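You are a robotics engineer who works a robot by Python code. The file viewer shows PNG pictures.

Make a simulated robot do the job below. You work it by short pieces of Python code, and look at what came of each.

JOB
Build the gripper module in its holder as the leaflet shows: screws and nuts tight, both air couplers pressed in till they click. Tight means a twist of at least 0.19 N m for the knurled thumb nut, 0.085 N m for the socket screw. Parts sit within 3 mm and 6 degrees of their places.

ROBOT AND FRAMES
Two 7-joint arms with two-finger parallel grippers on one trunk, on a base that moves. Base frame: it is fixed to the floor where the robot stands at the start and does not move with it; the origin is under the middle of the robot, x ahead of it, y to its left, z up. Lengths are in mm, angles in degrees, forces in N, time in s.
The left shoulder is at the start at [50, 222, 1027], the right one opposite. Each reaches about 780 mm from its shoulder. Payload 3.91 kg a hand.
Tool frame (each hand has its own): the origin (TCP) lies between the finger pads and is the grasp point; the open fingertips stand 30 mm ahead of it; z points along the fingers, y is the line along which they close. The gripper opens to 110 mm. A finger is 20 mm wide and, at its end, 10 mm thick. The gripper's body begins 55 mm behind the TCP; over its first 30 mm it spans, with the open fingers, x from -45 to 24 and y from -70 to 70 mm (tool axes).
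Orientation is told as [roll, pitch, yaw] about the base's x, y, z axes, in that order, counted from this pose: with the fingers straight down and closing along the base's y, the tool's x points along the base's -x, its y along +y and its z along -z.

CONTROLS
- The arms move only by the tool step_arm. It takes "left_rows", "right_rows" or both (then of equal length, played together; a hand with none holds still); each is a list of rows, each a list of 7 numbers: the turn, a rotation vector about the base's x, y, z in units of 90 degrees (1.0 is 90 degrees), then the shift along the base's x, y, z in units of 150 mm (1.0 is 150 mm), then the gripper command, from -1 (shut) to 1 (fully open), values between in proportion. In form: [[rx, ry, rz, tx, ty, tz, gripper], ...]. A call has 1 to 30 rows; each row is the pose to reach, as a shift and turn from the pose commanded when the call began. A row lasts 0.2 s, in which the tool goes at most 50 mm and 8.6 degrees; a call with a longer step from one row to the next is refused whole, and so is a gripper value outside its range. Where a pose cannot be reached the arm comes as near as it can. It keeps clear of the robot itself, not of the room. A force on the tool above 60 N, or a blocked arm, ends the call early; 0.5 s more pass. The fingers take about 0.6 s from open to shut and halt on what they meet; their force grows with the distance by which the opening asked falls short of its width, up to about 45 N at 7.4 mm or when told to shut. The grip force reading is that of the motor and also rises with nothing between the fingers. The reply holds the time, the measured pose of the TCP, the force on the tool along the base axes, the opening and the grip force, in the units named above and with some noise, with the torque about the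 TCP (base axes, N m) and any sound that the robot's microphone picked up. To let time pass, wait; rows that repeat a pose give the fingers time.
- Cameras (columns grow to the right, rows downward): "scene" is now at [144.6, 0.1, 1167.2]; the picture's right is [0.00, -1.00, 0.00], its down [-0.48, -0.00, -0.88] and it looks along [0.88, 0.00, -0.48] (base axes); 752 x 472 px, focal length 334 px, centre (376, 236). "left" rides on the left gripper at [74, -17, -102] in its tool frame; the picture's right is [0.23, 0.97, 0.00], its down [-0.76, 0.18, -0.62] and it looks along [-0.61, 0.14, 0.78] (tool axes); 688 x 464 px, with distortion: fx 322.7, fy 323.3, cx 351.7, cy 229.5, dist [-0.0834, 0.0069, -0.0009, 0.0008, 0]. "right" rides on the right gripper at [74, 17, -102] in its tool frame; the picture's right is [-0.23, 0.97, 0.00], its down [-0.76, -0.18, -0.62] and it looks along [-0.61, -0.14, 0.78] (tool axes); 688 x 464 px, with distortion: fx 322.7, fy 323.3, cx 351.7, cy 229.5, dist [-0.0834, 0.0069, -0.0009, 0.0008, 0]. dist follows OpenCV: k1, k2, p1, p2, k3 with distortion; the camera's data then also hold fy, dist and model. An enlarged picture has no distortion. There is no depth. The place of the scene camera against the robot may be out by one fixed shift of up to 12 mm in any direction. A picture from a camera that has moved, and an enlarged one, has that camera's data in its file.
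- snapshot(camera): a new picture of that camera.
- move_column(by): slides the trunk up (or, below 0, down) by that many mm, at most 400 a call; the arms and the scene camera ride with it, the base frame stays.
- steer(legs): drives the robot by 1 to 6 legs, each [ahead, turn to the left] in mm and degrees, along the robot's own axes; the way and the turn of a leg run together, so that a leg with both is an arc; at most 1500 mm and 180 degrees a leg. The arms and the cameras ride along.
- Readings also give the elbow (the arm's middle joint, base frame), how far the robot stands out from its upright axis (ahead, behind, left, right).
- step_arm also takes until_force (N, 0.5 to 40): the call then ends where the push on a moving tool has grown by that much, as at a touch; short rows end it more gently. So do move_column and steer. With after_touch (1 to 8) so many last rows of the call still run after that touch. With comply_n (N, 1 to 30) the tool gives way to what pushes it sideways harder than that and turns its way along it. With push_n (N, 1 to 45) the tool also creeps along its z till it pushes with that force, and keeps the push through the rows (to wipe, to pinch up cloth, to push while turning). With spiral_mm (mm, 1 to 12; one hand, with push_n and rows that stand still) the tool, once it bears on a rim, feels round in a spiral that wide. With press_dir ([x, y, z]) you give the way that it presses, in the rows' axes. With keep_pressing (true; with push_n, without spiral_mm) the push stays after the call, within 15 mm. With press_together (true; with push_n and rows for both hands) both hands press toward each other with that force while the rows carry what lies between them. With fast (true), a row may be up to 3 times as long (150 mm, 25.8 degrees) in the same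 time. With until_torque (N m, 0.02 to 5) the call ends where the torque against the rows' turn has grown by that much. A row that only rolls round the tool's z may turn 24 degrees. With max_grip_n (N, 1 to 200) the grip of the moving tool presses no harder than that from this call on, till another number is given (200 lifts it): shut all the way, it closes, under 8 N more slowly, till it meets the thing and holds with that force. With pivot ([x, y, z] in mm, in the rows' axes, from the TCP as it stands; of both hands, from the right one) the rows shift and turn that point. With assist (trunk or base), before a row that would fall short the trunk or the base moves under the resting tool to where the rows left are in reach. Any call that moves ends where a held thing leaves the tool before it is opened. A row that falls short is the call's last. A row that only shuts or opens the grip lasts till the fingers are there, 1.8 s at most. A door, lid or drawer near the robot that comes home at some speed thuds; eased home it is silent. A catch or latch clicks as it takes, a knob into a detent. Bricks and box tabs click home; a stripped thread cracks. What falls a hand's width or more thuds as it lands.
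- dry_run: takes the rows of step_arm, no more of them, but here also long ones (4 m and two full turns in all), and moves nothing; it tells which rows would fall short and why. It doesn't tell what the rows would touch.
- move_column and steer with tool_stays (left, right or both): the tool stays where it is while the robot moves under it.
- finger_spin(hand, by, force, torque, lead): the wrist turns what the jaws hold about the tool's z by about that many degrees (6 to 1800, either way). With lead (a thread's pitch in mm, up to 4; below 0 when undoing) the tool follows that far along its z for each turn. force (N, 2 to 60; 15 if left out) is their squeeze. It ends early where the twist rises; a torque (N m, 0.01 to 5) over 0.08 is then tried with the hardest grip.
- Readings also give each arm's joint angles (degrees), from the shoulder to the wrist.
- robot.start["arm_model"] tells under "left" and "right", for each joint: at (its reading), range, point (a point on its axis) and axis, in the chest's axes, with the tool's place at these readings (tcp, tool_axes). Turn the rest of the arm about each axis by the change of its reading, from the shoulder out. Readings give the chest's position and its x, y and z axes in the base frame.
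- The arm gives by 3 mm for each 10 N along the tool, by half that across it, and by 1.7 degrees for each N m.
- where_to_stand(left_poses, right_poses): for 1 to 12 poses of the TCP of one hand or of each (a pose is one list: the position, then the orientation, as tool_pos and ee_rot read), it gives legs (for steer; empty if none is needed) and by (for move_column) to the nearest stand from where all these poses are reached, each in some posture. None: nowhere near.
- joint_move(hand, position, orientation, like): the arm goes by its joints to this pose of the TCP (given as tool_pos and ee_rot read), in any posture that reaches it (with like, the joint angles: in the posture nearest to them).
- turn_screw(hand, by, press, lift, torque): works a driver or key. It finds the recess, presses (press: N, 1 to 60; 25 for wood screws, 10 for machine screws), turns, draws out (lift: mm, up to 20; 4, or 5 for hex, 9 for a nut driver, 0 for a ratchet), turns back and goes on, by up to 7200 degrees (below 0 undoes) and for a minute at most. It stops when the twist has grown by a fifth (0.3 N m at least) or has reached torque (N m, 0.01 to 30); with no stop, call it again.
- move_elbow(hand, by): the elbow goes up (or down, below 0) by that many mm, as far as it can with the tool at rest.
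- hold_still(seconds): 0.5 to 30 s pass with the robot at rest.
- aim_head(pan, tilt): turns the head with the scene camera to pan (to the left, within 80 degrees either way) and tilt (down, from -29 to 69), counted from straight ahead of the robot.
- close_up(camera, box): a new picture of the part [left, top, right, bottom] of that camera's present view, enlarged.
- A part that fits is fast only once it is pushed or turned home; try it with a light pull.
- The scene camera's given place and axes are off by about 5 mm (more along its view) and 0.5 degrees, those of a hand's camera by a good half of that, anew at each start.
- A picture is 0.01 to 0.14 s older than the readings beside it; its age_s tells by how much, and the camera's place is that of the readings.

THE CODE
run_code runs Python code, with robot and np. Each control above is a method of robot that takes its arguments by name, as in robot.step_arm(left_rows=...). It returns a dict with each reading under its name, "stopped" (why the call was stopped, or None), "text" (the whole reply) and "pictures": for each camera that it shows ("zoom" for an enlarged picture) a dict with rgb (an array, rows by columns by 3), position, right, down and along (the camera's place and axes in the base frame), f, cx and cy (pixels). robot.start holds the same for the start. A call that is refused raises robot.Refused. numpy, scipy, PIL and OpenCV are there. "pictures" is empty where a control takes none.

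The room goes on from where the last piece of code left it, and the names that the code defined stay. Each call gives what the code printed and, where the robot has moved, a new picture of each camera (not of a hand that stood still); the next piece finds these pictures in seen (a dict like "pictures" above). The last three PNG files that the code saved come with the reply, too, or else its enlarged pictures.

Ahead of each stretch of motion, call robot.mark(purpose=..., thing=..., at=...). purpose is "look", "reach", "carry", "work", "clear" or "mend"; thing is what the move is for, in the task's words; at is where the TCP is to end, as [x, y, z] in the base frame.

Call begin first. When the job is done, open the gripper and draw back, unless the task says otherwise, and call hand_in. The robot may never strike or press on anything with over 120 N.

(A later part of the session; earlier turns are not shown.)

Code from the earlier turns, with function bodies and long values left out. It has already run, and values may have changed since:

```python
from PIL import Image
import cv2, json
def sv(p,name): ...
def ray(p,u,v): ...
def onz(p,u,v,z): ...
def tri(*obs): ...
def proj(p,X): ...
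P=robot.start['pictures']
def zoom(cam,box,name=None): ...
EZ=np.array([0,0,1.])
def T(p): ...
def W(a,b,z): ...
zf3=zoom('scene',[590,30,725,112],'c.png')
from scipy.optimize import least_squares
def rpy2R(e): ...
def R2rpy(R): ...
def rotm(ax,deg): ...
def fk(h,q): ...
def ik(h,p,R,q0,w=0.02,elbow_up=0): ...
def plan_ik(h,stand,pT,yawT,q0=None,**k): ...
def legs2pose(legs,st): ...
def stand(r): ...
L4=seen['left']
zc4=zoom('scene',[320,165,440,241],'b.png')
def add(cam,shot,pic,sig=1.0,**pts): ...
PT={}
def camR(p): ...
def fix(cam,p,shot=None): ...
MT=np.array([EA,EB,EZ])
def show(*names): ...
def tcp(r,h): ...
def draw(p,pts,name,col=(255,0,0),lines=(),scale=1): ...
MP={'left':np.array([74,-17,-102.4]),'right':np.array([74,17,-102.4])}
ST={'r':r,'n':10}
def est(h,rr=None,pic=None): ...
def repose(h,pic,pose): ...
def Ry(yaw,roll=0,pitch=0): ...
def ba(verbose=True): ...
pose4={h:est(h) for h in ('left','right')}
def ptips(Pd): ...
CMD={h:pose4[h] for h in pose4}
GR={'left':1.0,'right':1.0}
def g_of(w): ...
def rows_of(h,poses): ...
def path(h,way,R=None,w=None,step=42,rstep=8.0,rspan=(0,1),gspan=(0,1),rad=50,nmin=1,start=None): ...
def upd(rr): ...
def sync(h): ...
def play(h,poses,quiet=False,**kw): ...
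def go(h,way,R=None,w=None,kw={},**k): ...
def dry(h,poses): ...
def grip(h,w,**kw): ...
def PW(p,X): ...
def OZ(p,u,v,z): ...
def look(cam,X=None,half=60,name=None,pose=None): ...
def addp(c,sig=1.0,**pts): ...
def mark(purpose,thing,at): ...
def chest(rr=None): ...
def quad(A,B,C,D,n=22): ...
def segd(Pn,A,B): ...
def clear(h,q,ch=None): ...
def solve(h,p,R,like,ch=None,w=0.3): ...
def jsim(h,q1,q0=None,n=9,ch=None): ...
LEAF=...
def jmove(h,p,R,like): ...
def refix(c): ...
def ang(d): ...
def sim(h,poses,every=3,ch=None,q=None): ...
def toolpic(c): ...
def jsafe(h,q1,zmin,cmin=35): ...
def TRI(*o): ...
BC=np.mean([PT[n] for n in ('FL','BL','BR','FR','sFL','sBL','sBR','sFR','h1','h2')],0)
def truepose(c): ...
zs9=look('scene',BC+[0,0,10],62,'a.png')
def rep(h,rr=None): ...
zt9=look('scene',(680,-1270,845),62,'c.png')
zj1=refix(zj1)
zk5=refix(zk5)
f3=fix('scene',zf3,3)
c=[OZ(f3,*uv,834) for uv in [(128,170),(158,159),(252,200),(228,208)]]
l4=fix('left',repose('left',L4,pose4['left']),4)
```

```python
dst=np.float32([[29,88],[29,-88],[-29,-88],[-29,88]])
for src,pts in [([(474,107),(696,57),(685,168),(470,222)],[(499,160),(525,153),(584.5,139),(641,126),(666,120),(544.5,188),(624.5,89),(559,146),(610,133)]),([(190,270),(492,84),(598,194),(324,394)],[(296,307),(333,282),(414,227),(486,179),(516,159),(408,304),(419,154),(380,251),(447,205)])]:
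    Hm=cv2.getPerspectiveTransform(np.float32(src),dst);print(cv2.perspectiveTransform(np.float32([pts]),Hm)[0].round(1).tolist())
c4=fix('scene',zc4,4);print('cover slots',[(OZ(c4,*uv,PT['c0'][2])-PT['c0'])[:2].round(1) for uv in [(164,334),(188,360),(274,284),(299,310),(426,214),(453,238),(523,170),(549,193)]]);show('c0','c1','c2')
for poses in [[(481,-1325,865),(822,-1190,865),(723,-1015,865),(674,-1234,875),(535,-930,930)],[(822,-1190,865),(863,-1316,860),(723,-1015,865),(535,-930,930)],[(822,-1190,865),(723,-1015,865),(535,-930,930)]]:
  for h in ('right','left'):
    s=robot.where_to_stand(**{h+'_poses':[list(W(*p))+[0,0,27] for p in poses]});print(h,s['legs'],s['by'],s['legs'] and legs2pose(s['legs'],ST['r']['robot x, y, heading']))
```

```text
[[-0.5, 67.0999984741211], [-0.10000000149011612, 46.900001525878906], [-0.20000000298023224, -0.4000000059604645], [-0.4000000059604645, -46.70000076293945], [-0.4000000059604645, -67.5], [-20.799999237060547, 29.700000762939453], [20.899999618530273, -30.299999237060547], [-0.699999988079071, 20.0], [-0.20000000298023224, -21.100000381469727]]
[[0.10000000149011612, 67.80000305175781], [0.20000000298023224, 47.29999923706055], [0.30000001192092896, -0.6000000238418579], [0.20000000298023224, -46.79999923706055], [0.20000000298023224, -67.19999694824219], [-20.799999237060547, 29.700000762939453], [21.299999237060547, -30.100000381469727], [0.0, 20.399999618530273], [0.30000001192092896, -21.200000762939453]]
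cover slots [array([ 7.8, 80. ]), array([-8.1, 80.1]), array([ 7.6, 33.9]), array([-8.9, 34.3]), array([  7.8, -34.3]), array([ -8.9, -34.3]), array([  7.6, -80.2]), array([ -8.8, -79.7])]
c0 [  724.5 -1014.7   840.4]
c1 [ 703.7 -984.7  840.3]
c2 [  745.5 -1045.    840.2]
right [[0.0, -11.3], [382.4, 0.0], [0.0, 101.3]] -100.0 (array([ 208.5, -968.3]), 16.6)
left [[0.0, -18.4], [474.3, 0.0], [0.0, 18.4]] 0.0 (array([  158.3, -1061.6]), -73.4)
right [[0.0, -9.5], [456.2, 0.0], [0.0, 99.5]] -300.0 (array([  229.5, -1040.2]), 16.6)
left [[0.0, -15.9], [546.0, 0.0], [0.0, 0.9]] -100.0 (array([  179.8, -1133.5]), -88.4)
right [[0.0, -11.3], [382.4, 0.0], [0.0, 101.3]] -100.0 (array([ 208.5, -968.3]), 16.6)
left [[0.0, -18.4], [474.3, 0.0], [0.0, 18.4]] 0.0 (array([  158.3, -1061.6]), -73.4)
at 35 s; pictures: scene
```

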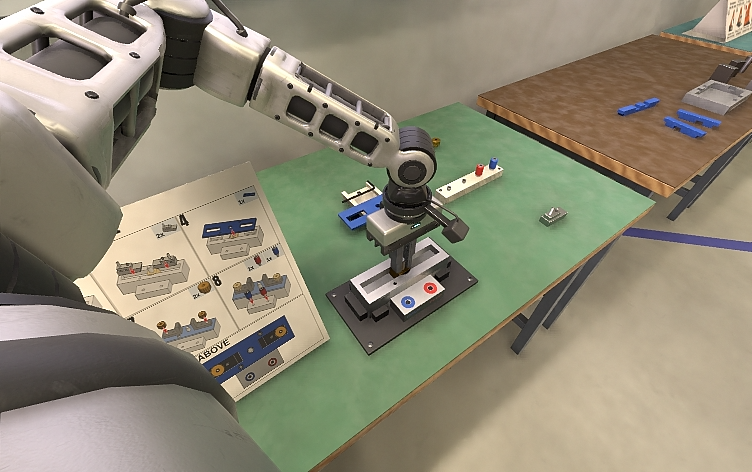

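```python
def chof(a,b,hd,z=1237.5): return np.array([a,b,z],float),rotm(EZ,hd)
chB=chof(218,-1005,20)
def move_frame(p,R,c_from,c_to):
    M=c_to[1]@c_from[1].T;return M@(np.array(p,float)-c_from[0])+c_to[0],M@R
def campic(h,p,R): return fix(h,repose(h,{k:v for k,v in P[h].items() if k!='rgb'},(np.array(p,float),R)))
pk,Rk=np.array([420,-650,1110.]),Ry(-68,0,-24)
print([PW(campic('left',pk,Rk),BC+[0,d,15]).round() for d in (80,0,-80)])
pkA,RkA=move_frame(pk,Rk,chB,chest());print(pkA,R2rpy(RkA))
pp=path('left',[CMD['left'][0]+[0,0,110],pkA],RkA,w=80,rspan=(.35,1),gspan=(.3,1))
print(len(pp));dry('left',pp);sim('left',pp)
# right arm at B
qR=np.array(ST['r']['right_joint angles']);s0_=move_frame(*CMD['right'],chest(),chB);print(s0_[0],R2rpy(s0_[1]))
for yaw in (85,-5,-95):
    print('near jaw',yaw)
    q=sim('right',path('right',[(481,-1325,1050),(481,-1325,865)],Ry(yaw),start=s0_),every=30,ch=chB,q=qR)
    q=sim('right',path('right',[(500,-1325,960),(535,-880,960),(535,-880,905)],Ry(yaw+5),start=(np.array((481,-1325,865.)),Ry(yaw))),every=4,ch=chB,q=q)
```

```text
[array([354., 163.]), array([324., 189.]), array([301., 210.])]
[ 516.784 -811.317 1106.305] [   0.005  -24.005 -161.391]
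24
every row is in reach
0 [ 536. -930.  922.] [  98.   49. -125.  102.   90.  -61.  125.] 0.1 elb [ 665. -712. 1253.] [100.  64. 129.  61. 183. 122.]
3 [ 535. -924. 1002.] [ 108.   54. -122.  109.   94.  -70.  118.] 0.2 elb [ 674. -684. 1284.] [126. 105. 141.  76. 198. 127.]
6 [ 534. -914. 1023.] [ 112.   59. -121.  115.   92.  -69.   98.] 0.2 elb [ 683. -656. 1286.] [126. 110. 132.  61. 173. 123.]
9 [ 531. -898. 1040.] [ 114.   65. -120.  121.   91.  -68.   75.] 0.3 elb [ 692. -624. 1282.] [121. 112. 120.  54. 144. 116.]
12 [ 528. -880. 1055.] [ 116.   72. -118.  126.   93.  -68.   50.] 0.3 elb [ 697. -590. 1272.] [113. 112. 107.  57. 113. 108.]
15 [ 525. -861. 1069.] [ 118.   79. -116.  128.   97.  -69.   23.] 0.3 elb [ 698. -560. 1261.] [105. 110.  98.  70.  83. 101.]
18 [ 522. -843. 1083.] [ 119.   83. -115.  129.  104.  -72.   -4.] 0.3 elb [ 697. -538. 1252.] [ 98. 109.  93.  89.  56.  97.]
21 [ 519. -824. 1097.] [ 120.   86. -113.  129.  110.  -76.  -30.] 0.3 elb [ 696. -524. 1247.] [ 93. 108.  93. 103.  41.  96.]
23 [ 517. -811. 1106.] [ 121.   87. -112.  129.  115.  -80.  -46.] 0.3 elb [ 695. -520. 1245.] [ 92. 107.  96. 108.  39.  96.]
[  556.373 -1044.429  1310.791] [ 0.003 -0.049 20.052]
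near jaw 85
0 [  553. -1055.  1301.] [ 125.   44.  -77.  112.  -50.  112. -103.] 0.1 elb [  580. -1316.  1370.] [497. 450. 383. 340. 420. 319.]
15 [  481. -1325.   865.] [ -22.  111.  -51.  135. -149.   29. -170.] 0.5 elb [  481. -1448.  1316.] [497. 525. 514. 507. 594. 515.]
0 [  484. -1325.   880.] [ -21.  114.  -52.  136. -147.   27. -170.] 0.2 elb [  484. -1440.  1334.] [497. 525. 515. 508. 595. 515.]
4 [  507. -1241.   960.] [ -36.  145.  -24.  142. -122.   13. -164.] 31.3 elb [  548. -1310.  1420.] [497. 451. 440. 432. 520. 439.]
8 [  519. -1081.   960.] [ -60.  145.   33.  142. -105.   47. -148.] 1.2 elb [  607. -1272.  1349.] [485. 299. 282. 265. 363. 277.]
12 [ 532. -921.  960.] [ -64.  145.   52.  131.  -88.   51. -161.] 98.8 elb [  614. -1266.  1337.] [479. 242. 212. 190. 290. 189.]
15 [ 535. -880.  905.] [ -64.  145.   46.  130.  -92.   44. -163.] 155.8 elb [  614. -1267.  1336.] [479. 243. 211. 193. 289. 185.]
near jaw -5
0 [  553. -1055.  1301.] [ 125.   44.  -77.  112.  -50.  112. -100.] 0.1 elb [  579. -1317.  1371.] [497. 450. 383. 339. 419. 319.]
15 [  481. -1325.   865.] [ 103.  127. -145.  135. -129.   67. -135.] 2.5 elb [  272. -1482.  1182.] [497. 526. 516. 445. 513. 516.]
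0 [  484. -1325.   880.] [ 103.  127. -142.  136. -128.   69. -135.] 0.2 elb [  271. -1482.  1185.] [497. 525. 515. 444. 513. 515.]
4 [  507. -1241.   960.] [ 108.  105. -133.  142. -111.   79. -115.] 31.3 elb [  391. -1489.  1206.] [497. 451. 440. 369. 441. 440.]
8 [  519. -1081.   960.] [  98.   51. -123.  142. -108.   70.  -66.] 0.6 elb [  604. -1337.  1255.] [493. 298. 282. 211. 296. 276.]
12 [ 532. -921.  960.] [  93.   19. -111.  116.  -96.   71.  -62.] 0.4 elb [  638. -1172.  1246.] [379. 156. 132.  69. 167. 118.]
15 [ 535. -880.  905.] [  86.   10. -114.  102. -100.   67.  -65.] 0.1 elb [  630. -1127.  1210.] [326. 106.  81.  21. 120.  71.]
near jaw -95
0 [  554. -1055.  1301.] [125.  44. -78. 112. -50. 112. -98.] 0.2 elb [  579. -1317.  1372.] [497. 450. 383. 338. 417. 319.]
16 [  481. -1325.   865.] [ 106.  131. -145.  135. -129.   70.  -48.] 5.0 elb [  259. -1475.  1171.] [497. 529. 518. 531. 449. 518.]
0 [  484. -1325.   880.] [ 106.  130. -143.  136. -128.   72.  -48.] 0.1 elb [  260. -1476.  1172.] [497. 526. 515. 528. 446. 515.]
4 [  507. -1241.   960.] [ 113.  106. -137.  142. -111.   80.  -26.] 31.3 elb [  386. -1489.  1198.] [497. 451. 440. 452. 371. 440.]
8 [  519. -1081.   960.] [ 101.   50. -125.  142. -108.   68.   25.] 0.6 elb [  605. -1333.  1263.] [493. 298. 282. 285. 212. 276.]
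12 [ 532. -921.  960.] [  95.   18. -113.  116.  -95.   69.   28.] 0.4 elb [  638. -1169.  1254.] [379. 156. 132. 123.  69. 118.]
15 [ 535. -880.  905.] [  88.    9. -115.  102.  -98.   66.   25.] 0.1 elb [  630. -1124.  1217.] [325. 106.  81.  77.  21.  71.]
at 35 s; pictures: scene
```

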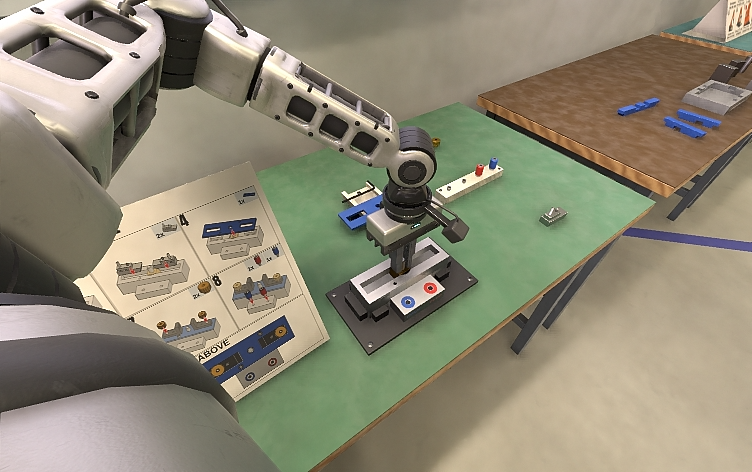

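```python
zh=look('scene',CMD['left'][0]+[-20,0,100],90,'a.png');zhr=look('right',CMD['left'][0]+[-20,0,100],130,'b.png')
p,R=CMD['left']
def box(p,R,x,y,z):
    c=lambda i,j,k:MT.T@(p+R@[x[i],y[j],z[k]])
    return [[c(0,0,k),c(1,0,k),c(1,1,k),c(0,1,k),c(0,0,k)] for k in (0,1)]+[[c(i,j,0),c(i,j,1)] for i in (0,1) for j in (0,1)]
B=box(p,R,(-45,24),(-70,70),(-55,-85))+box(p,R,(60,110),(-45,10),(-85,-140))+[[W(520,-772,819),W(655,-765,1096)]]
draw(zh,[],'a.png',lines=B);draw(zhr,[],'b.png',lines=B)
L9=look('left');draw(L9,[],'c.png',lines=[[W(520,-772,819),W(590,-768.5,957),W(655,-765,1096)]])
chB=chof(215,-920,8);s0_=move_frame(*CMD['right'],chest(),chB)
q=sim('right',path('right',[(560,-1250,1100),(481,-1325,1000),(481,-1325,865)],Ry(-95),start=s0_),every=5,ch=chB,q=qR)
q=sim('right',path('right',[(481,-1325,940),(560,-1100,960),(535,-875,960),(535,-875,905)],Ry(-90),start=(np.array((481,-1325,865.)),Ry(-95))),every=4,ch=chB,q=q)
q=sim('right',path('right',[(535,-875,980),(820,-1190,960),(820,-1190,865)],Ry(16),start=(np.array((535,-875,905.)),Ry(-90))),every=6,ch=chB,q=q)
q=sim('right',path('right',[(820,-1190,960),(535,-985,980),(535,-985,905)],Ry(90),start=(np.array((820,-1190,865.)),Ry(16))),every=6,ch=chB,q=q)
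```

```text
0 [  539. -1040.  1300.] [ 125.   44.  -78.  111.  -51.  112. -100.] 0.1 elb [  504. -1300.  1370.] [477. 444. 376. 328. 403. 311.]
5 [  553. -1179.  1168.] [114.  79. -88. 129. -70. 107. -90.] 0.3 elb [  403. -1409.  1269.] [477. 450. 410. 348. 388. 390.]
10 [  502. -1306.  1025.] [ 101.  113. -104.  133.  -95.   91.  -86.] 0.3 elb [  239. -1425.  1213.] [477. 524. 510. 479. 449. 506.]
15 [  481. -1325.   865.] [  99.  108. -138.  121. -115.   59.  -56.] 0.4 elb [  260. -1428.  1211.] [477. 525. 514. 527. 445. 515.]
0 [  481. -1325.   880.] [  99.  110. -134.  123. -114.   62.  -57.] 0.2 elb [  250. -1427.  1210.] [477. 526. 516. 528. 446. 516.]
4 [  515. -1229.   949.] [ 102.   96. -126.  135. -109.   74.  -36.] 0.6 elb [  325. -1430.  1223.] [477. 436. 424. 433. 354. 422.]
8 [  556. -1075.   960.] [  97.   56. -119.  131. -102.   70.   -4.] 0.4 elb [  508. -1342.  1251.] [477. 281. 267. 277. 198. 267.]
12 [ 540. -916.  960.] [  92.   22. -110.  118.  -98.   72.   15.] 0.3 elb [  589. -1186.  1240.] [395. 148. 123. 117.  60. 111.]
15 [ 535. -875.  905.] [  85.   12. -113.  107. -103.   69.   16.] 0.1 elb [  592. -1137.  1203.] [337. 103.  77.  72.  18.  66.]
0 [ 535. -875.  920.] [  87.   13. -112.  109. -101.   70.   14.] 0.1 elb [  593. -1139.  1213.] [341. 108.  81.  69.  27.  67.]
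6 [  657. -1010.   971.] [  95.   38. -111.  105.  -91.   72.  -62.] 0.6 elb [  561. -1267.  1251.] [458. 204. 195. 166. 137. 206.]
12 [  814. -1183.   945.] [  87.   41. -107.   59.  -82.   72. -156.] 1.1 elb [  554. -1280.  1220.] [460. 398. 397. 341. 368. 402.]
15 [  820. -1190.   865.] [  76.   38. -102.   53.  -89.   65. -170.] 18.6 elb [  554. -1268.  1172.] [449. 392. 392. 331. 390. 391.]
0 [  820. -1190.   880.] [  77.   40. -102.   57.  -90.   67. -170.] 21.7 elb [  552. -1275.  1180.] [454. 389. 389. 335. 389. 391.]
6 [  686. -1093.   969.] [  97.   49. -114.  104.  -91.   71. -170.] 10.6 elb [  530. -1316.  1255.] [476. 279. 274. 223. 325. 287.]
12 [ 535. -985.  920.] [  91.   33. -119.  124. -107.   66. -165.] 0.2 elb [  572. -1244.  1232.] [440. 197. 180. 166. 260. 176.]
13 [ 535. -985.  905.] [  89.   32. -120.  123. -109.   65. -167.] 0.1 elb [  573. -1241.  1223.] [436. 194. 177. 162. 258. 175.]
at 35 s; pictures: a.png, b.png, c.png
```

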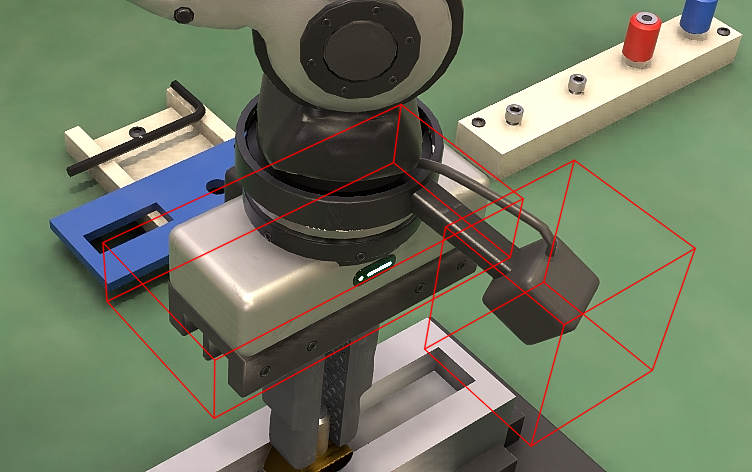

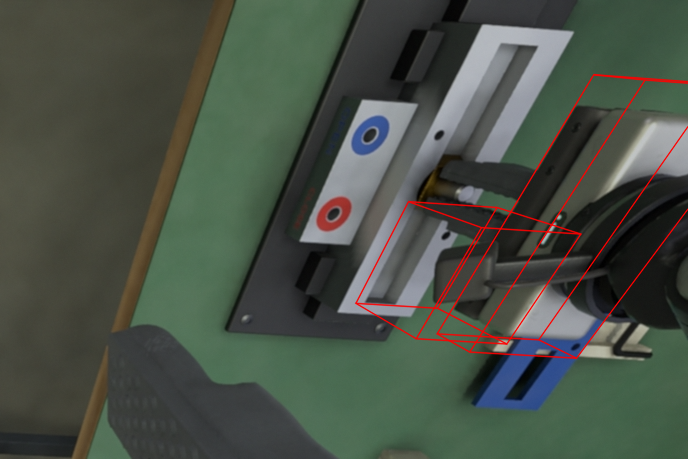

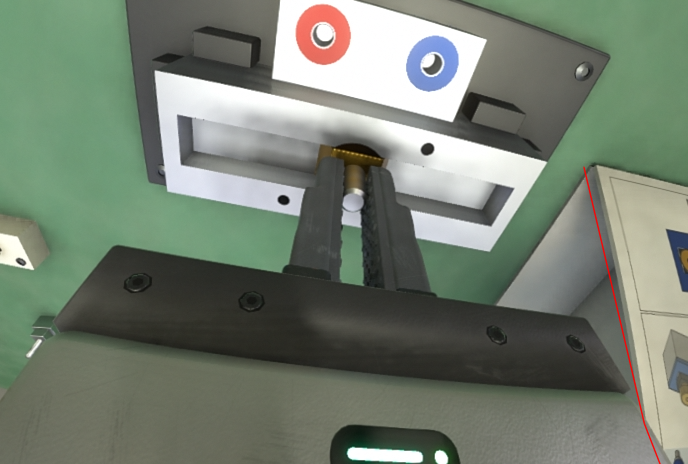

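```python
def clear(h,q,ch=None):
    c,Rc=ch or chest();p,R,pts=fk(h,q);p=Rc@p+c;R=Rc@R;pts=[Rc@x+c for x in pts];cm=p+R@(MP[h]*1.09)
    return p,pts[3],np.array([segd(LEAF,pts[1],pts[3])-55,segd(LEAF,pts[3],pts[5])-50,segd(LEAF,pts[5],p-R[:,2]*100)-45,segd(LEAF,p+R@[0,-48,-78],p+R@[0,48,-78])-36,segd(LEAF,cm,cm)-26,segd(LEAF,p-R[:,2]*50,p+R[:,2]*20)-35]).round(0)
pk,Rk=np.array([420,-665,1110.]),Ry(-66,0,-26)
pkA,RkA=move_frame(pk,Rk,chB,chest());print(pkA,R2rpy(RkA))
pp=path('left',[CMD['left'][0]+[0,0,100],pkA],RkA,w=100,rspan=(.3,1),gspan=(.3,1))
qpk=sim('left',pp,every=6)
# clearance of parked arm along the drive
def drive_states(legs,n=8):
    (a,b),hd=stand(ST['r']);out=[]
    for d,t in legs:
        for i in range(n):
            a+=d/n*np.cos(np.radians(hd+t/n/2));b+=d/n*np.sin(np.radians(hd+t/n/2));hd+=t/n;out.append((a,b,hd))
    return out
def fitlegs(f,x0,goal):
    s=least_squares(lambda x:np.array(drive_states(f(x),30)[-1])-goal,x0);return [[round(float(d),1),round(float(t),1)] for d,t in f(s.x)]
legsB=fitlegs(lambda x:[[0,x[0]],[x[1],0],[92,x[2]]],[-20,300,100],(215,-920,8));print(legsB)
print([(np.round(s).tolist(),clear('left',qpk,chof(*s))[2].min()) for s in drive_states(legsB,6)])
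mark('clear','piston',pkA)
grip('left',24)
pp=path('left',[CMD['left'][0]+[0,0,100],pkA],RkA,w=100,rspan=(.3,1),gspan=(.3,1));dry('left',pp)
play('left',pp)
zs=look('scene',BC,62,'a.png');zj2=look('scene',(830,-1220,835),62,'b.png')
```

```text
[ 457.165 -753.195 1106.301] [   0.004  -26.006 -147.39 ]
0 [ 536. -930.  923.] [  98.   49. -125.  102.   90.  -61.  125.] 0.1 elb [ 665. -712. 1253.] [100.  64. 134.  95. 210. 127.]
6 [ 519. -893. 1028.] [ 113.   61. -121.  122.   89.  -70.  103.] 0.2 elb [ 686. -645. 1288.] [127. 114. 133.  92. 203. 117.]
12 [ 495. -837. 1060.] [ 120.   77. -120.  139.   87.  -69.   59.] 0.4 elb [ 698. -564. 1266.] [108. 112. 122.  80. 165. 108.]
18 [ 470. -781. 1091.] [ 124.   90. -115.  142.  104.  -73.    1.] 25.0 elb [ 692. -506. 1236.] [ 85.  97. 122.  97. 105. 121.]
21 [ 457. -753. 1106.] [ 127.   94. -112.  142.  114.  -78.  -26.] 33.4 elb [ 688. -490. 1226.] [ 76.  87. 129. 117.  88. 133.]
[[0.0, -20.2], [278.4, 0.0], [92.0, 101.6]]
[([173.0, -588.0, -77.0], np.float64(80.0)), ([173.0, -588.0, -80.0], np.float64(80.0)), ([173.0, -588.0, -83.0], np.float64(80.0)), ([173.0, -588.0, -87.0], np.float64(80.0)), ([173.0, -588.0, -90.0], np.float64(80.0)), ([173.0, -588.0, -94.0], np.float64(79.0)), ([170.0, -634.0, -94.0], np.float64(79.0)), ([167.0, -680.0, -94.0], np.float64(79.0)), ([164.0, -726.0, -94.0], np.float64(86.0)), ([162.0, -773.0, -94.0], np.float64(107.0)), ([159.0, -819.0, -94.0], np.float64(137.0)), ([156.0, -865.0, -94.0], np.float64(172.0)), ([157.0, -881.0, -77.0], np.float64(87.0)), ([163.0, -895.0, -60.0], np.float64(79.0)), ([172.0, -907.0, -43.0], np.float64(99.0)), ([185.0, -915.0, -26.0], np.float64(81.0)), ([200.0, -920.0, -9.0], np.float64(102.0)), ([215.0, -920.0, 8.0], np.float64(150.0))]
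left t 35.8 pos [ 536.7 -928.6  905.6] cmd [ 536.2 -930.2  907.2] rpy [0.  0.  0.1] F [-0.3 -0.5  0.5] M [ 0.    0.   -0.02] w 24.0 gf 0.0 q [  96.   48. -126.  101.   88.  -59.  125.] elb [ 662. -717. 1245.] 
left hand would fall short: row 16, 17, 18, 19, 20, 21, 22 (row 16: joint 4 at its end (1 is at the shoulder); short by 7.0 mm and 4.0 degrees; the last pose is in reach with the trunk moved by -100.0 mm; with assist the robot looks for a place from which the rows are in reach)
left t 39.3 pos [ 485.1 -814.5 1070.7] cmd [ 457.2 -753.2 1106.3] rpy [ -9.  -17.5 -92.3] F [ 0.3  0.3 -0.2] M [ 0.02 -0.01 -0.01] w 76.0 gf 0.0 q [ 120.   84. -116.  144.   90.  -70.   39.] elb [ 696. -531. 1248.] {'left hand out of reach, approached as far as the arm can': 'row 16 (row 16: joint 4 at its end (1 is at the shoulder); short by 10.0 mm and 6.0 degrees)'}
at 39 s; pictures: scene, left, a.png, b.png
```

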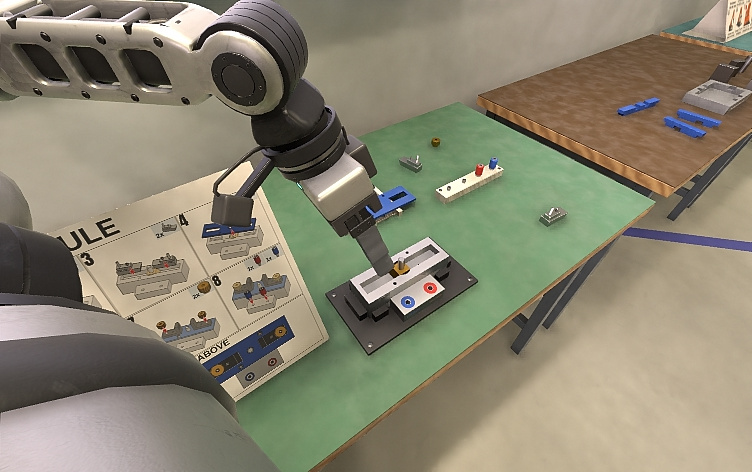

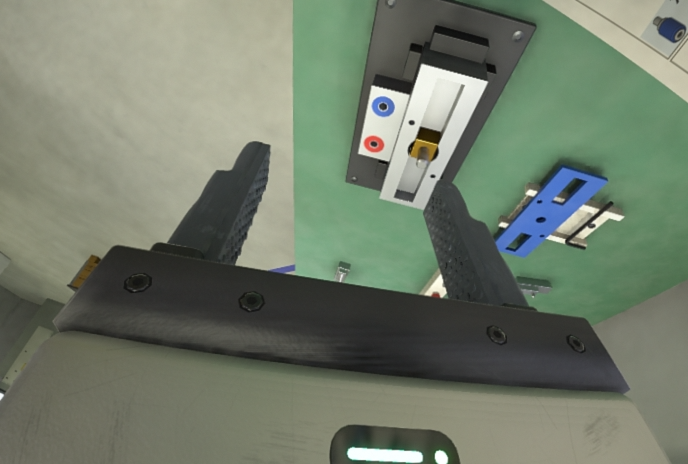

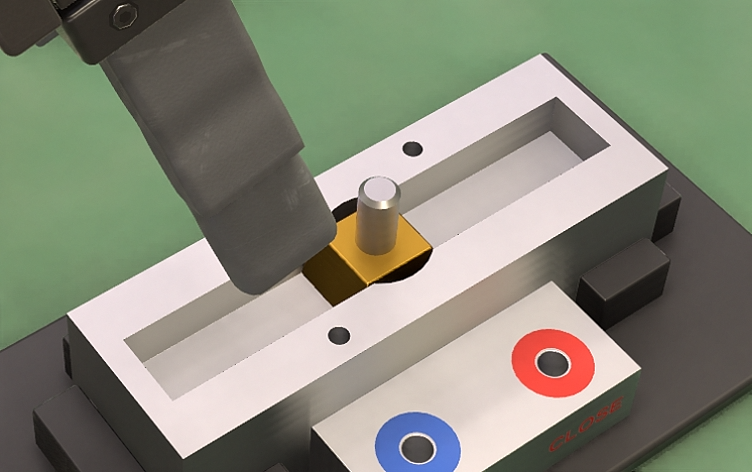

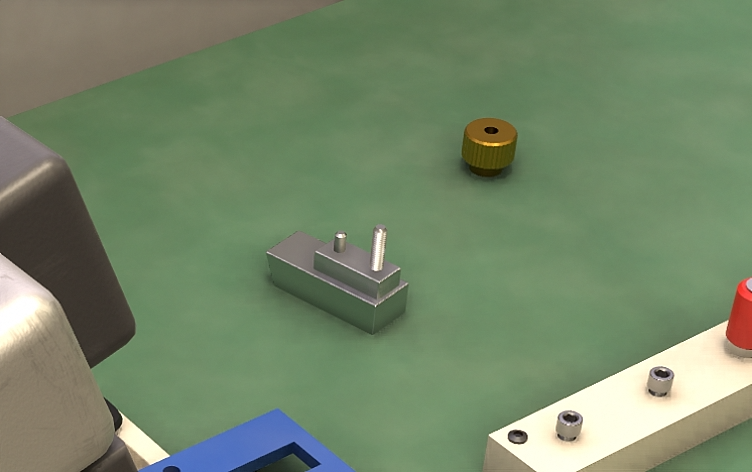

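```python
def play(h,poses,quiet=False,check=True,**kw):
    if check:
        ps=poses if len(poses)<=30 else [poses[int(i)] for i in np.linspace(0,len(poses)-1,30)]
        t=robot.dry_run(**{h+'_rows':rows_of(h,ps)})['text']
        if 'every row is in reach' not in t: raise RuntimeError(t)
    for i in range(0,len(poses),30):
        ch=poses[i:i+30]
        rr=upd(robot.step_arm(**{h+'_rows':rows_of(h,ch)},**kw))
        GR[h]=ch[-1][2];short='out of reach' in rr['text']
        if rr['stopped'] or short or any(k in kw for k in ('push_n','comply_n')): sync(h)
        else: CMD[h]=(np.array(ch[-1][0],float),ch[-1][1])
        if short: rep(h);raise RuntimeError('fell short')
        if rr['stopped']: break
    if not quiet or rr['stopped']: rep(h)
    if rr['stopped'] and not any(k in kw for k in ('until_force','until_torque','spiral_mm')): raise RuntimeError(rr['stopped'])
    return rr
sync('left');GR['left']=g_of(76)
zj2l=look('left',(820,-1190,840),57,'a.png');zj1l=look('left',(481,-1325,840),57,'b.png')
pk,Rk=np.array([445,-690,1180.]),Ry(-66,0,-22)
print([PW(campic('left',pk,Rk),BC+[0,d,15]).round() for d in (80,0,-80)])
pkA,RkA=move_frame(pk,Rk,chB,chest());print(pkA,R2rpy(RkA))
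pp=path('left',[(510,-810,1120),pkA],RkA,w=100)
qpk=sim('left',pp,every=3)
cl=[clear('left',qpk,chof(*s))[2].min() for s in drive_states(legsB,8)];print(min(cl))
assert min(cl)>50
play('left',pp)
mark('reach','jaw',(481,-1325,865))
r=upd(robot.steer(legs=legsB));print(stand(r),r['stopped']);sync('left');sync('right')
r=upd(robot.aim_head(pan=-25,tilt=58));rep('left');rep('right')
```

```text
[array([353., 108.]), array([322., 141.]), array([297., 167.])]
[ 436.036 -781.939 1175.868] [  -0.008  -21.991 -147.394]
0 [ 491. -813. 1083.] [ 121.   86. -115.  142.   95.  -72.   31.] 3.0 elb [ 696. -527. 1248.] [ 94. 105. 121.  84. 136. 111.]
3 [ 489. -802. 1134.] [ 128.   87. -108.  140.  109.  -80.    7.] 0.2 elb [ 694. -518. 1249.] [ 96. 111. 147. 119. 135. 132.]
6 [ 446. -786. 1168.] [ 132.   81. -103.  142.  120.  -81.   -6.] 0.1 elb [ 695. -540. 1274.] [115. 135. 198. 180. 165. 183.]
7 [ 436. -782. 1176.] [ 133.   79. -101.  142.  123.  -80.   -9.] 0.6 elb [ 695. -547. 1282.] [120. 142. 210. 195. 174. 195.]
125.0
left t 41.5 pos [ 437.1 -783.1 1176.3] cmd [ 436.  -781.9 1175.9] rpy [  -0.3  -21.8 -147.4] F [ 0.6  1.1 -0.4] M [-0.03 -0.02  0.02] w 100.9 gf 0.1 q [ 134.   79. -104.  142.  123.  -80.   -9.] elb [ 693. -547. 1284.] 
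(array([ 214.1, -921.8]), 6.2) None
left t 50.6 pos [ 450.8 -699.4 1176.1] cmd [ 451.3 -699.8 1176.2] rpy [ -0.3 -21.9 -67.7] F [ 0.2 -0.1 -0.7] M [ 0.   -0.01  0.  ] w 100.9 gf 0.0 q [ 134.   79. -103.  142.  123.  -80.   -9.] elb [ 268. -405. 1283.] 
right t 50.6 pos [  532.2 -1043.5  1307.7] cmd [  532.5 -1043.5  1307.8] rpy [-0.1 -0.1  6.2] F [-0.4  0.2 -0.1] M [-0.02  0.   -0.03] w 109.9 gf 0.0 q [ 125.   42.  -77.  109.  -50.  113. -101.] elb [  492. -1300.  1373.]
at 51 s; pictures: scene, right, left, a.png, b.png
```

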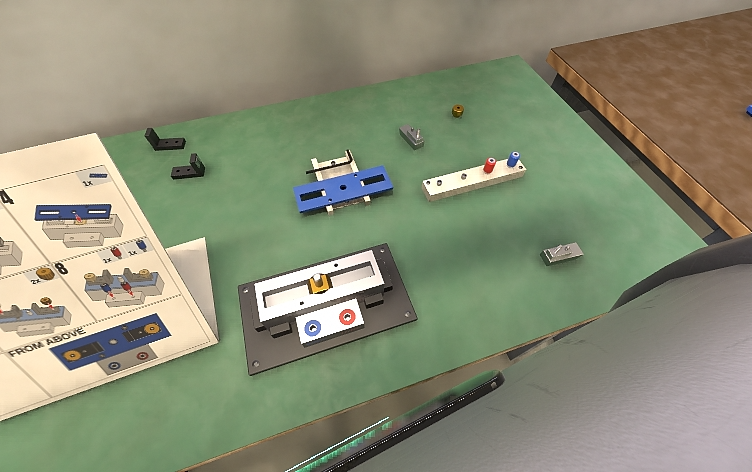

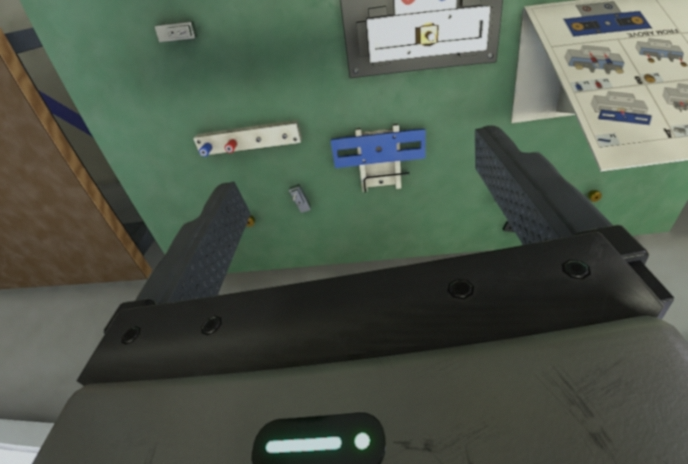

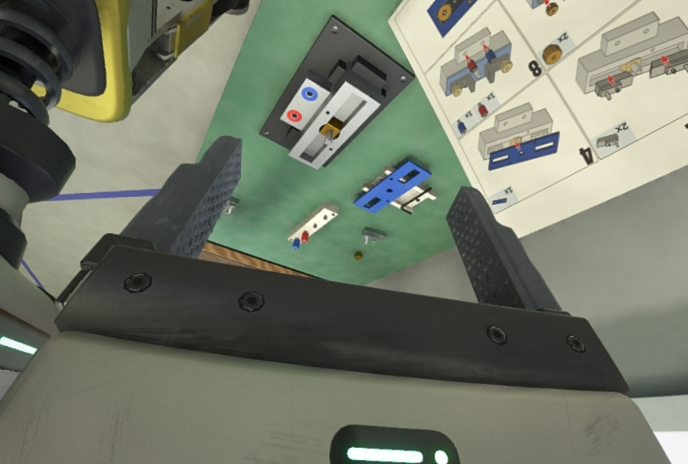

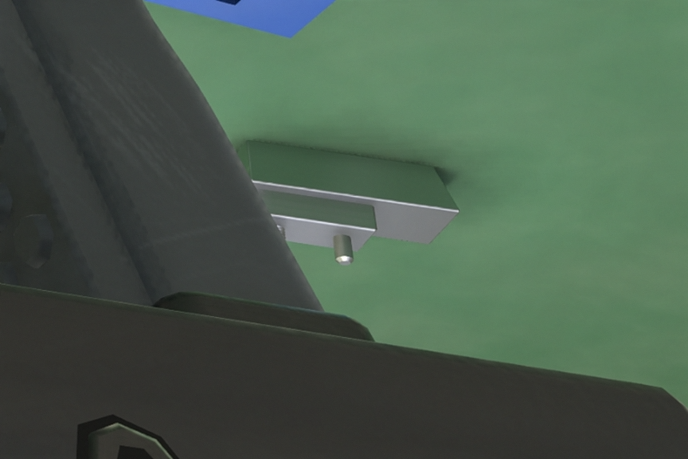

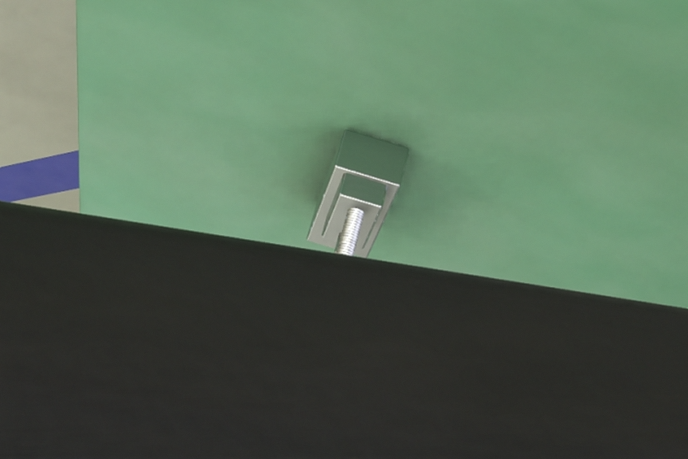

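```python
def side(cs,name):
    Hh=max(c['rgb'].shape[0] for c in cs)
    Image.fromarray(np.hstack([np.pad(np.asarray(c['rgb']).astype(np.uint8),((0,Hh-c['rgb'].shape[0]),(0,0),(0,0))) for c in cs])).save(name)
sB=look('scene',BC+[-15,0,-5],85,'a.png');sJ1=look('scene',(481,-1325,838),62,'b.png');rJ1=look('right',(481,-1325,838),57,'c.png')
```

```text
at 51 s; pictures: a.png, b.png, c.png
```

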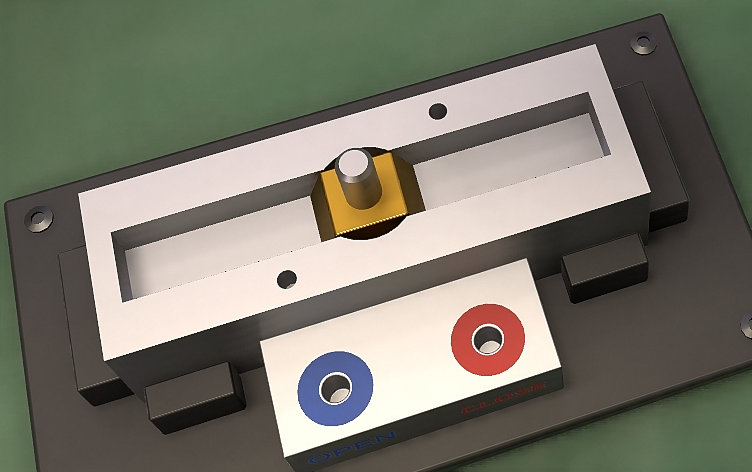

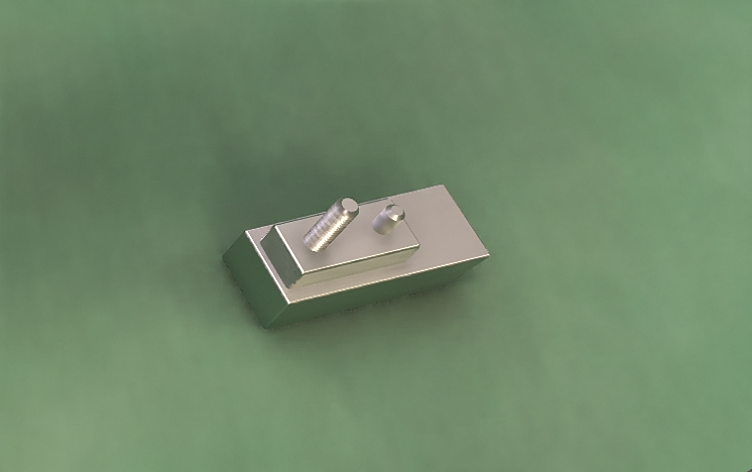

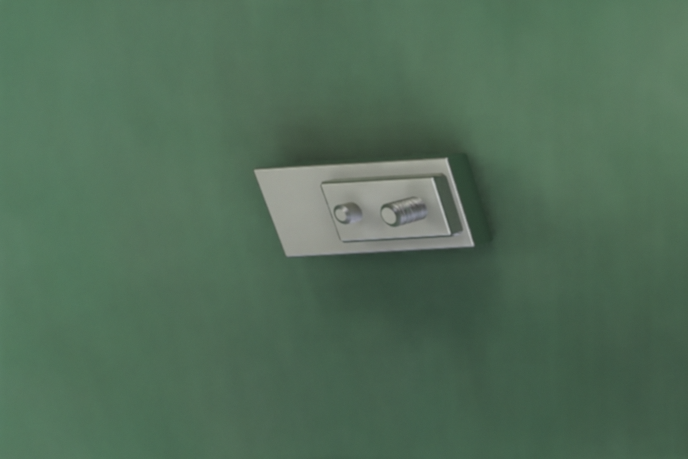

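```python
rB=look('right',BC,80,'a.png');lB=look('left',BC+[-10,0,0],75,'b.png');sJ2=look('scene',(835,-1240,838),62,'c.png')
```

```text
at 51 s; pictures: a.png, b.png, c.png
```

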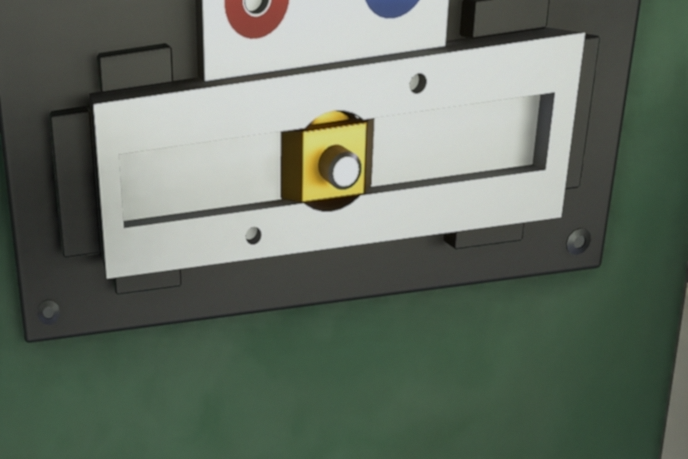

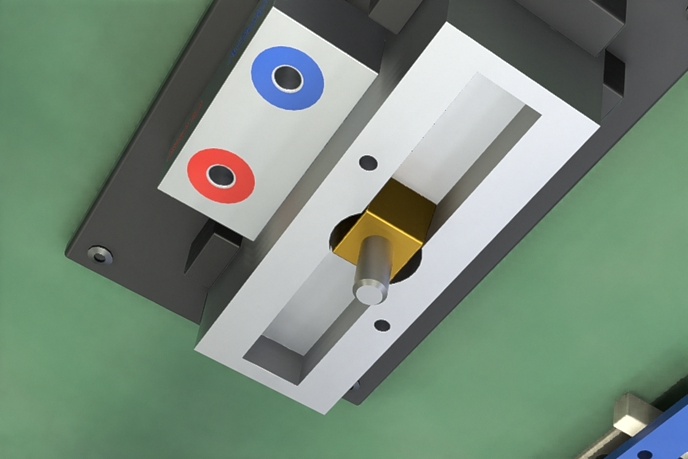

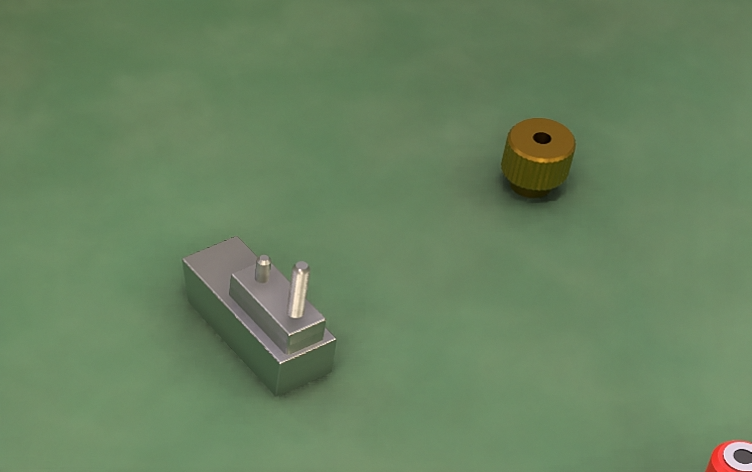

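```python
sT=look('scene',(674,-1260,850),62,'a.png');rT=look('right',(674,-1260,850),62,'b.png');rJ2=look('right',(835,-1240,838),57,'c.png')
```

```text
at 51 s; pictures: a.png, b.png, c.png
```

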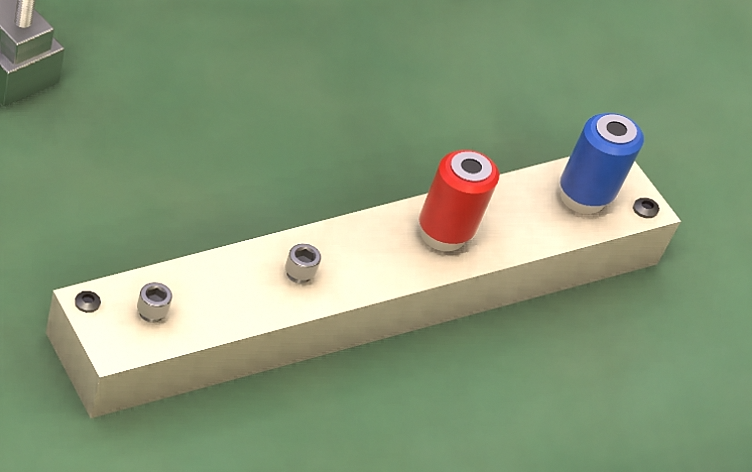

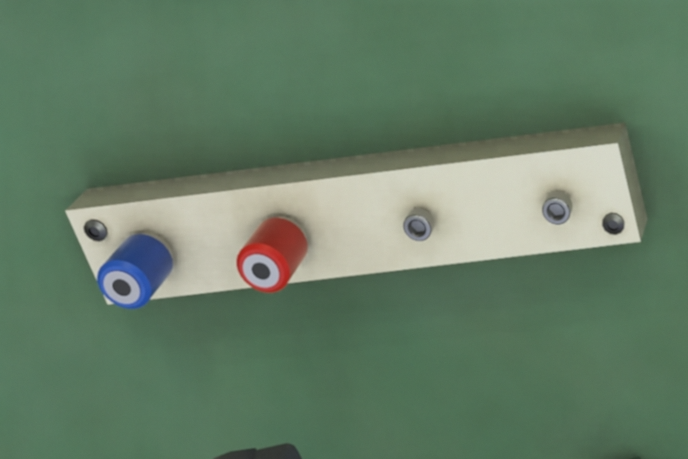

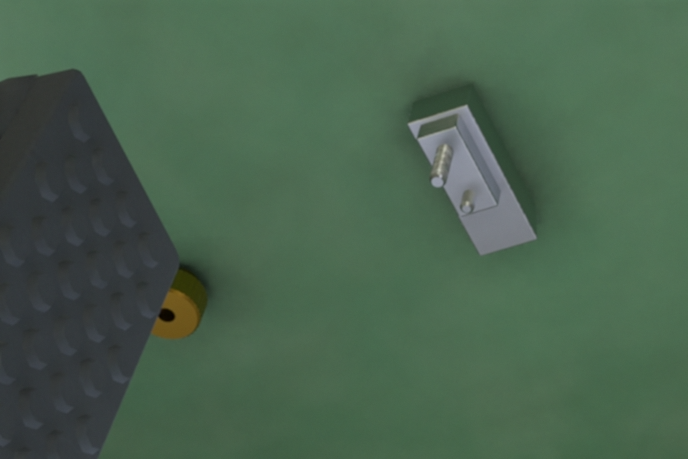

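```python
addp(sB,FL=(104,360),BL=(78,193),BR=(596,44),FR=(652,192),sFL=(122,302),sBL=(110,232),sBR=(588,92),sFR=(611,154),h1=(286.5,279.5),h2=(438,111.5),pb=(335.5,388),pr=(488,339.5),rod=(353,163))
addp(rB,FL=(585,33),BL=(561,217),BR=(106,278),FR=(93,103),sFL=(555,93),sBL=(546,169),sBR=(124,227),h1=(418,83),h2=(253,235.5),rod=(344,169))
addp(lB,FL=(447,21),BL=(599,126),BR=(324,415),FR=(194,348),sFL=(476,72),sBL=(541,115),sBR=(298,386),sFR=(243,357),h1=(368.5,163),h2=(382,325.5),pb=(287.5,78),pr=(221,176),rod=(369,295))
addp(sT,s1=(155,294),s2=(305,255.5),cr=(471,166),cb=(617,128.5));addp(rT,s1=(556.5,211),s2=(417,227),cr=(261,270.5),cb=(121.5,287.5))
addp(sJ1,J1a=(289,304),J1b=(245,231),J1c=(443,185),J1d=(490,255),J1e=(303,273),J1f=(274,224),J1g=(390,198),J1h=(420,244),J1S=(349,204),J1P=(398,212))
addp(rJ1,J1a=(447,157),J1b=(475,246),J1c=(286,256),J1d=(254,169),J1e=(433,177),J1f=(451,235),J1g=(341,241),J1h=(321,183),J1S=(389,215),J1P=(341,214))
addp(zj1,J1a=(374,292),J1b=(323,254),J1c=(434,199),J1d=(485,235),J1e=(378,264),J1f=(345,240),J1h=(443,232),J1S=(396,203))
addp(sJ2,J2a=(279,364),J2b=(336,339),J2c=(237,237),J2d=(182,259),J2S=(302,265),J2P=(263,258),n2=(542,138))
addp(rJ2,J2a=(467,105),J2b=(408,124),J2c=(480,255),J2d=(537,238),J2S=(437,182),J2P=(466,208),n2=(166,315))
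addp(zj2,J2a=(375,308),J2b=(408,284),J2c=(299,231),J2d=(266,252),J2S=(380,228),J2P=(340,234),n2=(491,130),s1=(570,418),s2=(661.5,374))
import time;t0=time.time();ba();print(time.time()-t0)
show(*[n for n in sorted(PT) if n.startswith('J')],'rod','s1','s2','cr','cb','n2','h1','h2')
BC=np.mean([PT[n] for n in ('FL','BL','BR','FR','sFL','sBL','sBR','sFR','h1','h2')],0);print('BC',BC)
for j in ('J1','J2'):
    d=PT[j+'a']+PT[j+'b']-PT[j+'c']-PT[j+'d'];d[2]=0;d/=np.linalg.norm(d);o=(PT[j+'a']+PT[j+'b'])/2;n_=np.cross(EZ,d)
    print(j,'dir',ang(d),'outer',o,{n:np.array([(PT[n]-o)@d,(PT[n]-o)@n_,PT[n][2]-o[2]]).round(1).tolist() for n in PT if n.startswith(j)})
```

```text
rms 0.48 []
scene [-1.25  6.27  9.36 -0.06  0.14 -0.29]
left [-1.25  0.34  0.51  0.33  0.22  0.12]
right [-0.32  2.46  1.44  0.01  0.01  0.1 ]
0.6883985996246338
J1P [  480.9 -1322.2   852.8]
J1S [  482.6 -1301.6   865.1]
J1a [  471.6 -1291.1   836. ]
J1b [  494.7 -1292.9   836.1]
J1c [  490.  -1353.7   835.7]
J1d [  467.1 -1351.9   835.6]
J1e [  475.6 -1293.5   845.2]
J1f [  490.6 -1294.7   845.2]
J1g [  488.  -1329.9   844.4]
J1h [  473.  -1328.2   845.1]
J2P [  822.3 -1190.3   852.2]
J2S [  802.8 -1194.8   863.8]
J2a [  790.9 -1185.3   834.1]
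J2b [  795.5 -1207.8   835. ]
J2c [  854.5 -1194.9   834.8]
J2d [  849.3 -1172.1   835.3]
rod [ 535.2 -929.7  895.9]
s1 [  674.7 -1184.9   848.8]
s2 [  674.5 -1234.9   849. ]
cr [  674.7 -1285.    870.8]
cb [  674.5 -1335.1   871.1]
n2 [  863.8 -1317.4   840.2]
h1 [ 514.2 -899.9  873.8]
h2 [ 556.1 -960.   873.8]
BC [ 535.108 -929.958  873.842]
J1 dir 85.7 outer [  483.123 -1291.99    836.05 ] {'J1P': [-30.3, -0.0, 16.8], 'J1S': [-9.6, -0.2, 29.1], 'J1a': [0.0, 11.6, -0.0], 'J1b': [-0.0, -11.6, 0.0], 'J1c': [-61.0, -11.4, -0.3], 'J1d': [-60.9, 11.4, -0.4], 'J1e': [-2.0, 7.4, 9.1], 'J1f': [-2.2, -7.7, 9.2], 'J1g': [-37.4, -7.7, 8.3], 'J1h': [-36.8, 7.4, 9.0]}
J2 dir -167.47 outer [  793.202 -1196.551   834.546] {'J2P': [-29.7, 0.2, 17.7], 'J2S': [-9.8, 0.4, 29.2], 'J2a': [-0.2, -11.4, -0.4], 'J2b': [0.2, 11.4, 0.4], 'J2c': [-60.2, 11.7, 0.3], 'J2d': [-60.0, -11.7, 0.8]}
at 51 s; pictures: none, as the robot has not moved
```

```python
mark('reach','first jaw',(481.6,-1311.9,867))
pp=path('right',[(560,-1240,1110),(481.6,-1311.9,985),(481.6,-1311.9,910)],Ry(-94.3),w=34,rspan=(0,.85),gspan=(0,.6),rad=(120,50))
sim('right',pp,every=5);play('right',pp)
a1=look('right',(481.6,-1318,842),80,'a.png');a2=look('scene',(481,-1320,850),62,'b.png')
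```

```text
0 [  534. -1055.  1296.] [125.  45. -78. 111. -51. 112. -99.] 0.1 elb [  490. -1313.  1367.] [486. 451. 389. 353. 436. 327.]
5 [  550. -1172.  1178.] [116.  74. -89. 127. -68. 106. -81.] 0.2 elb [  408. -1407.  1280.] [486. 451. 413. 373. 400. 390.]
10 [  521. -1276.  1048.] [ 104.  101. -102.  133.  -91.   93.  -66.] 0.3 elb [  283. -1437.  1222.] [486. 497. 485. 471. 427. 481.]
15 [  482. -1312.   910.] [  94.  107. -124.  128. -111.   67.  -54.] 0.2 elb [  248. -1434.  1218.] [486. 518. 511. 515. 450. 510.]
right t 54.2 pos [  482.8 -1310.8   911.9] cmd [  481.6 -1311.9   910. ] rpy [  0.   -0.2 -94.1] F [ 0.2  1.  -0.8] M [-0.03  0.   -0.01] w 33.9 gf 0.1 q [  96.  107. -126.  128. -111.   68.  -54.] elb [  247. -1436.  1217.]
at 54 s; pictures: scene, right, a.png, b.png
```

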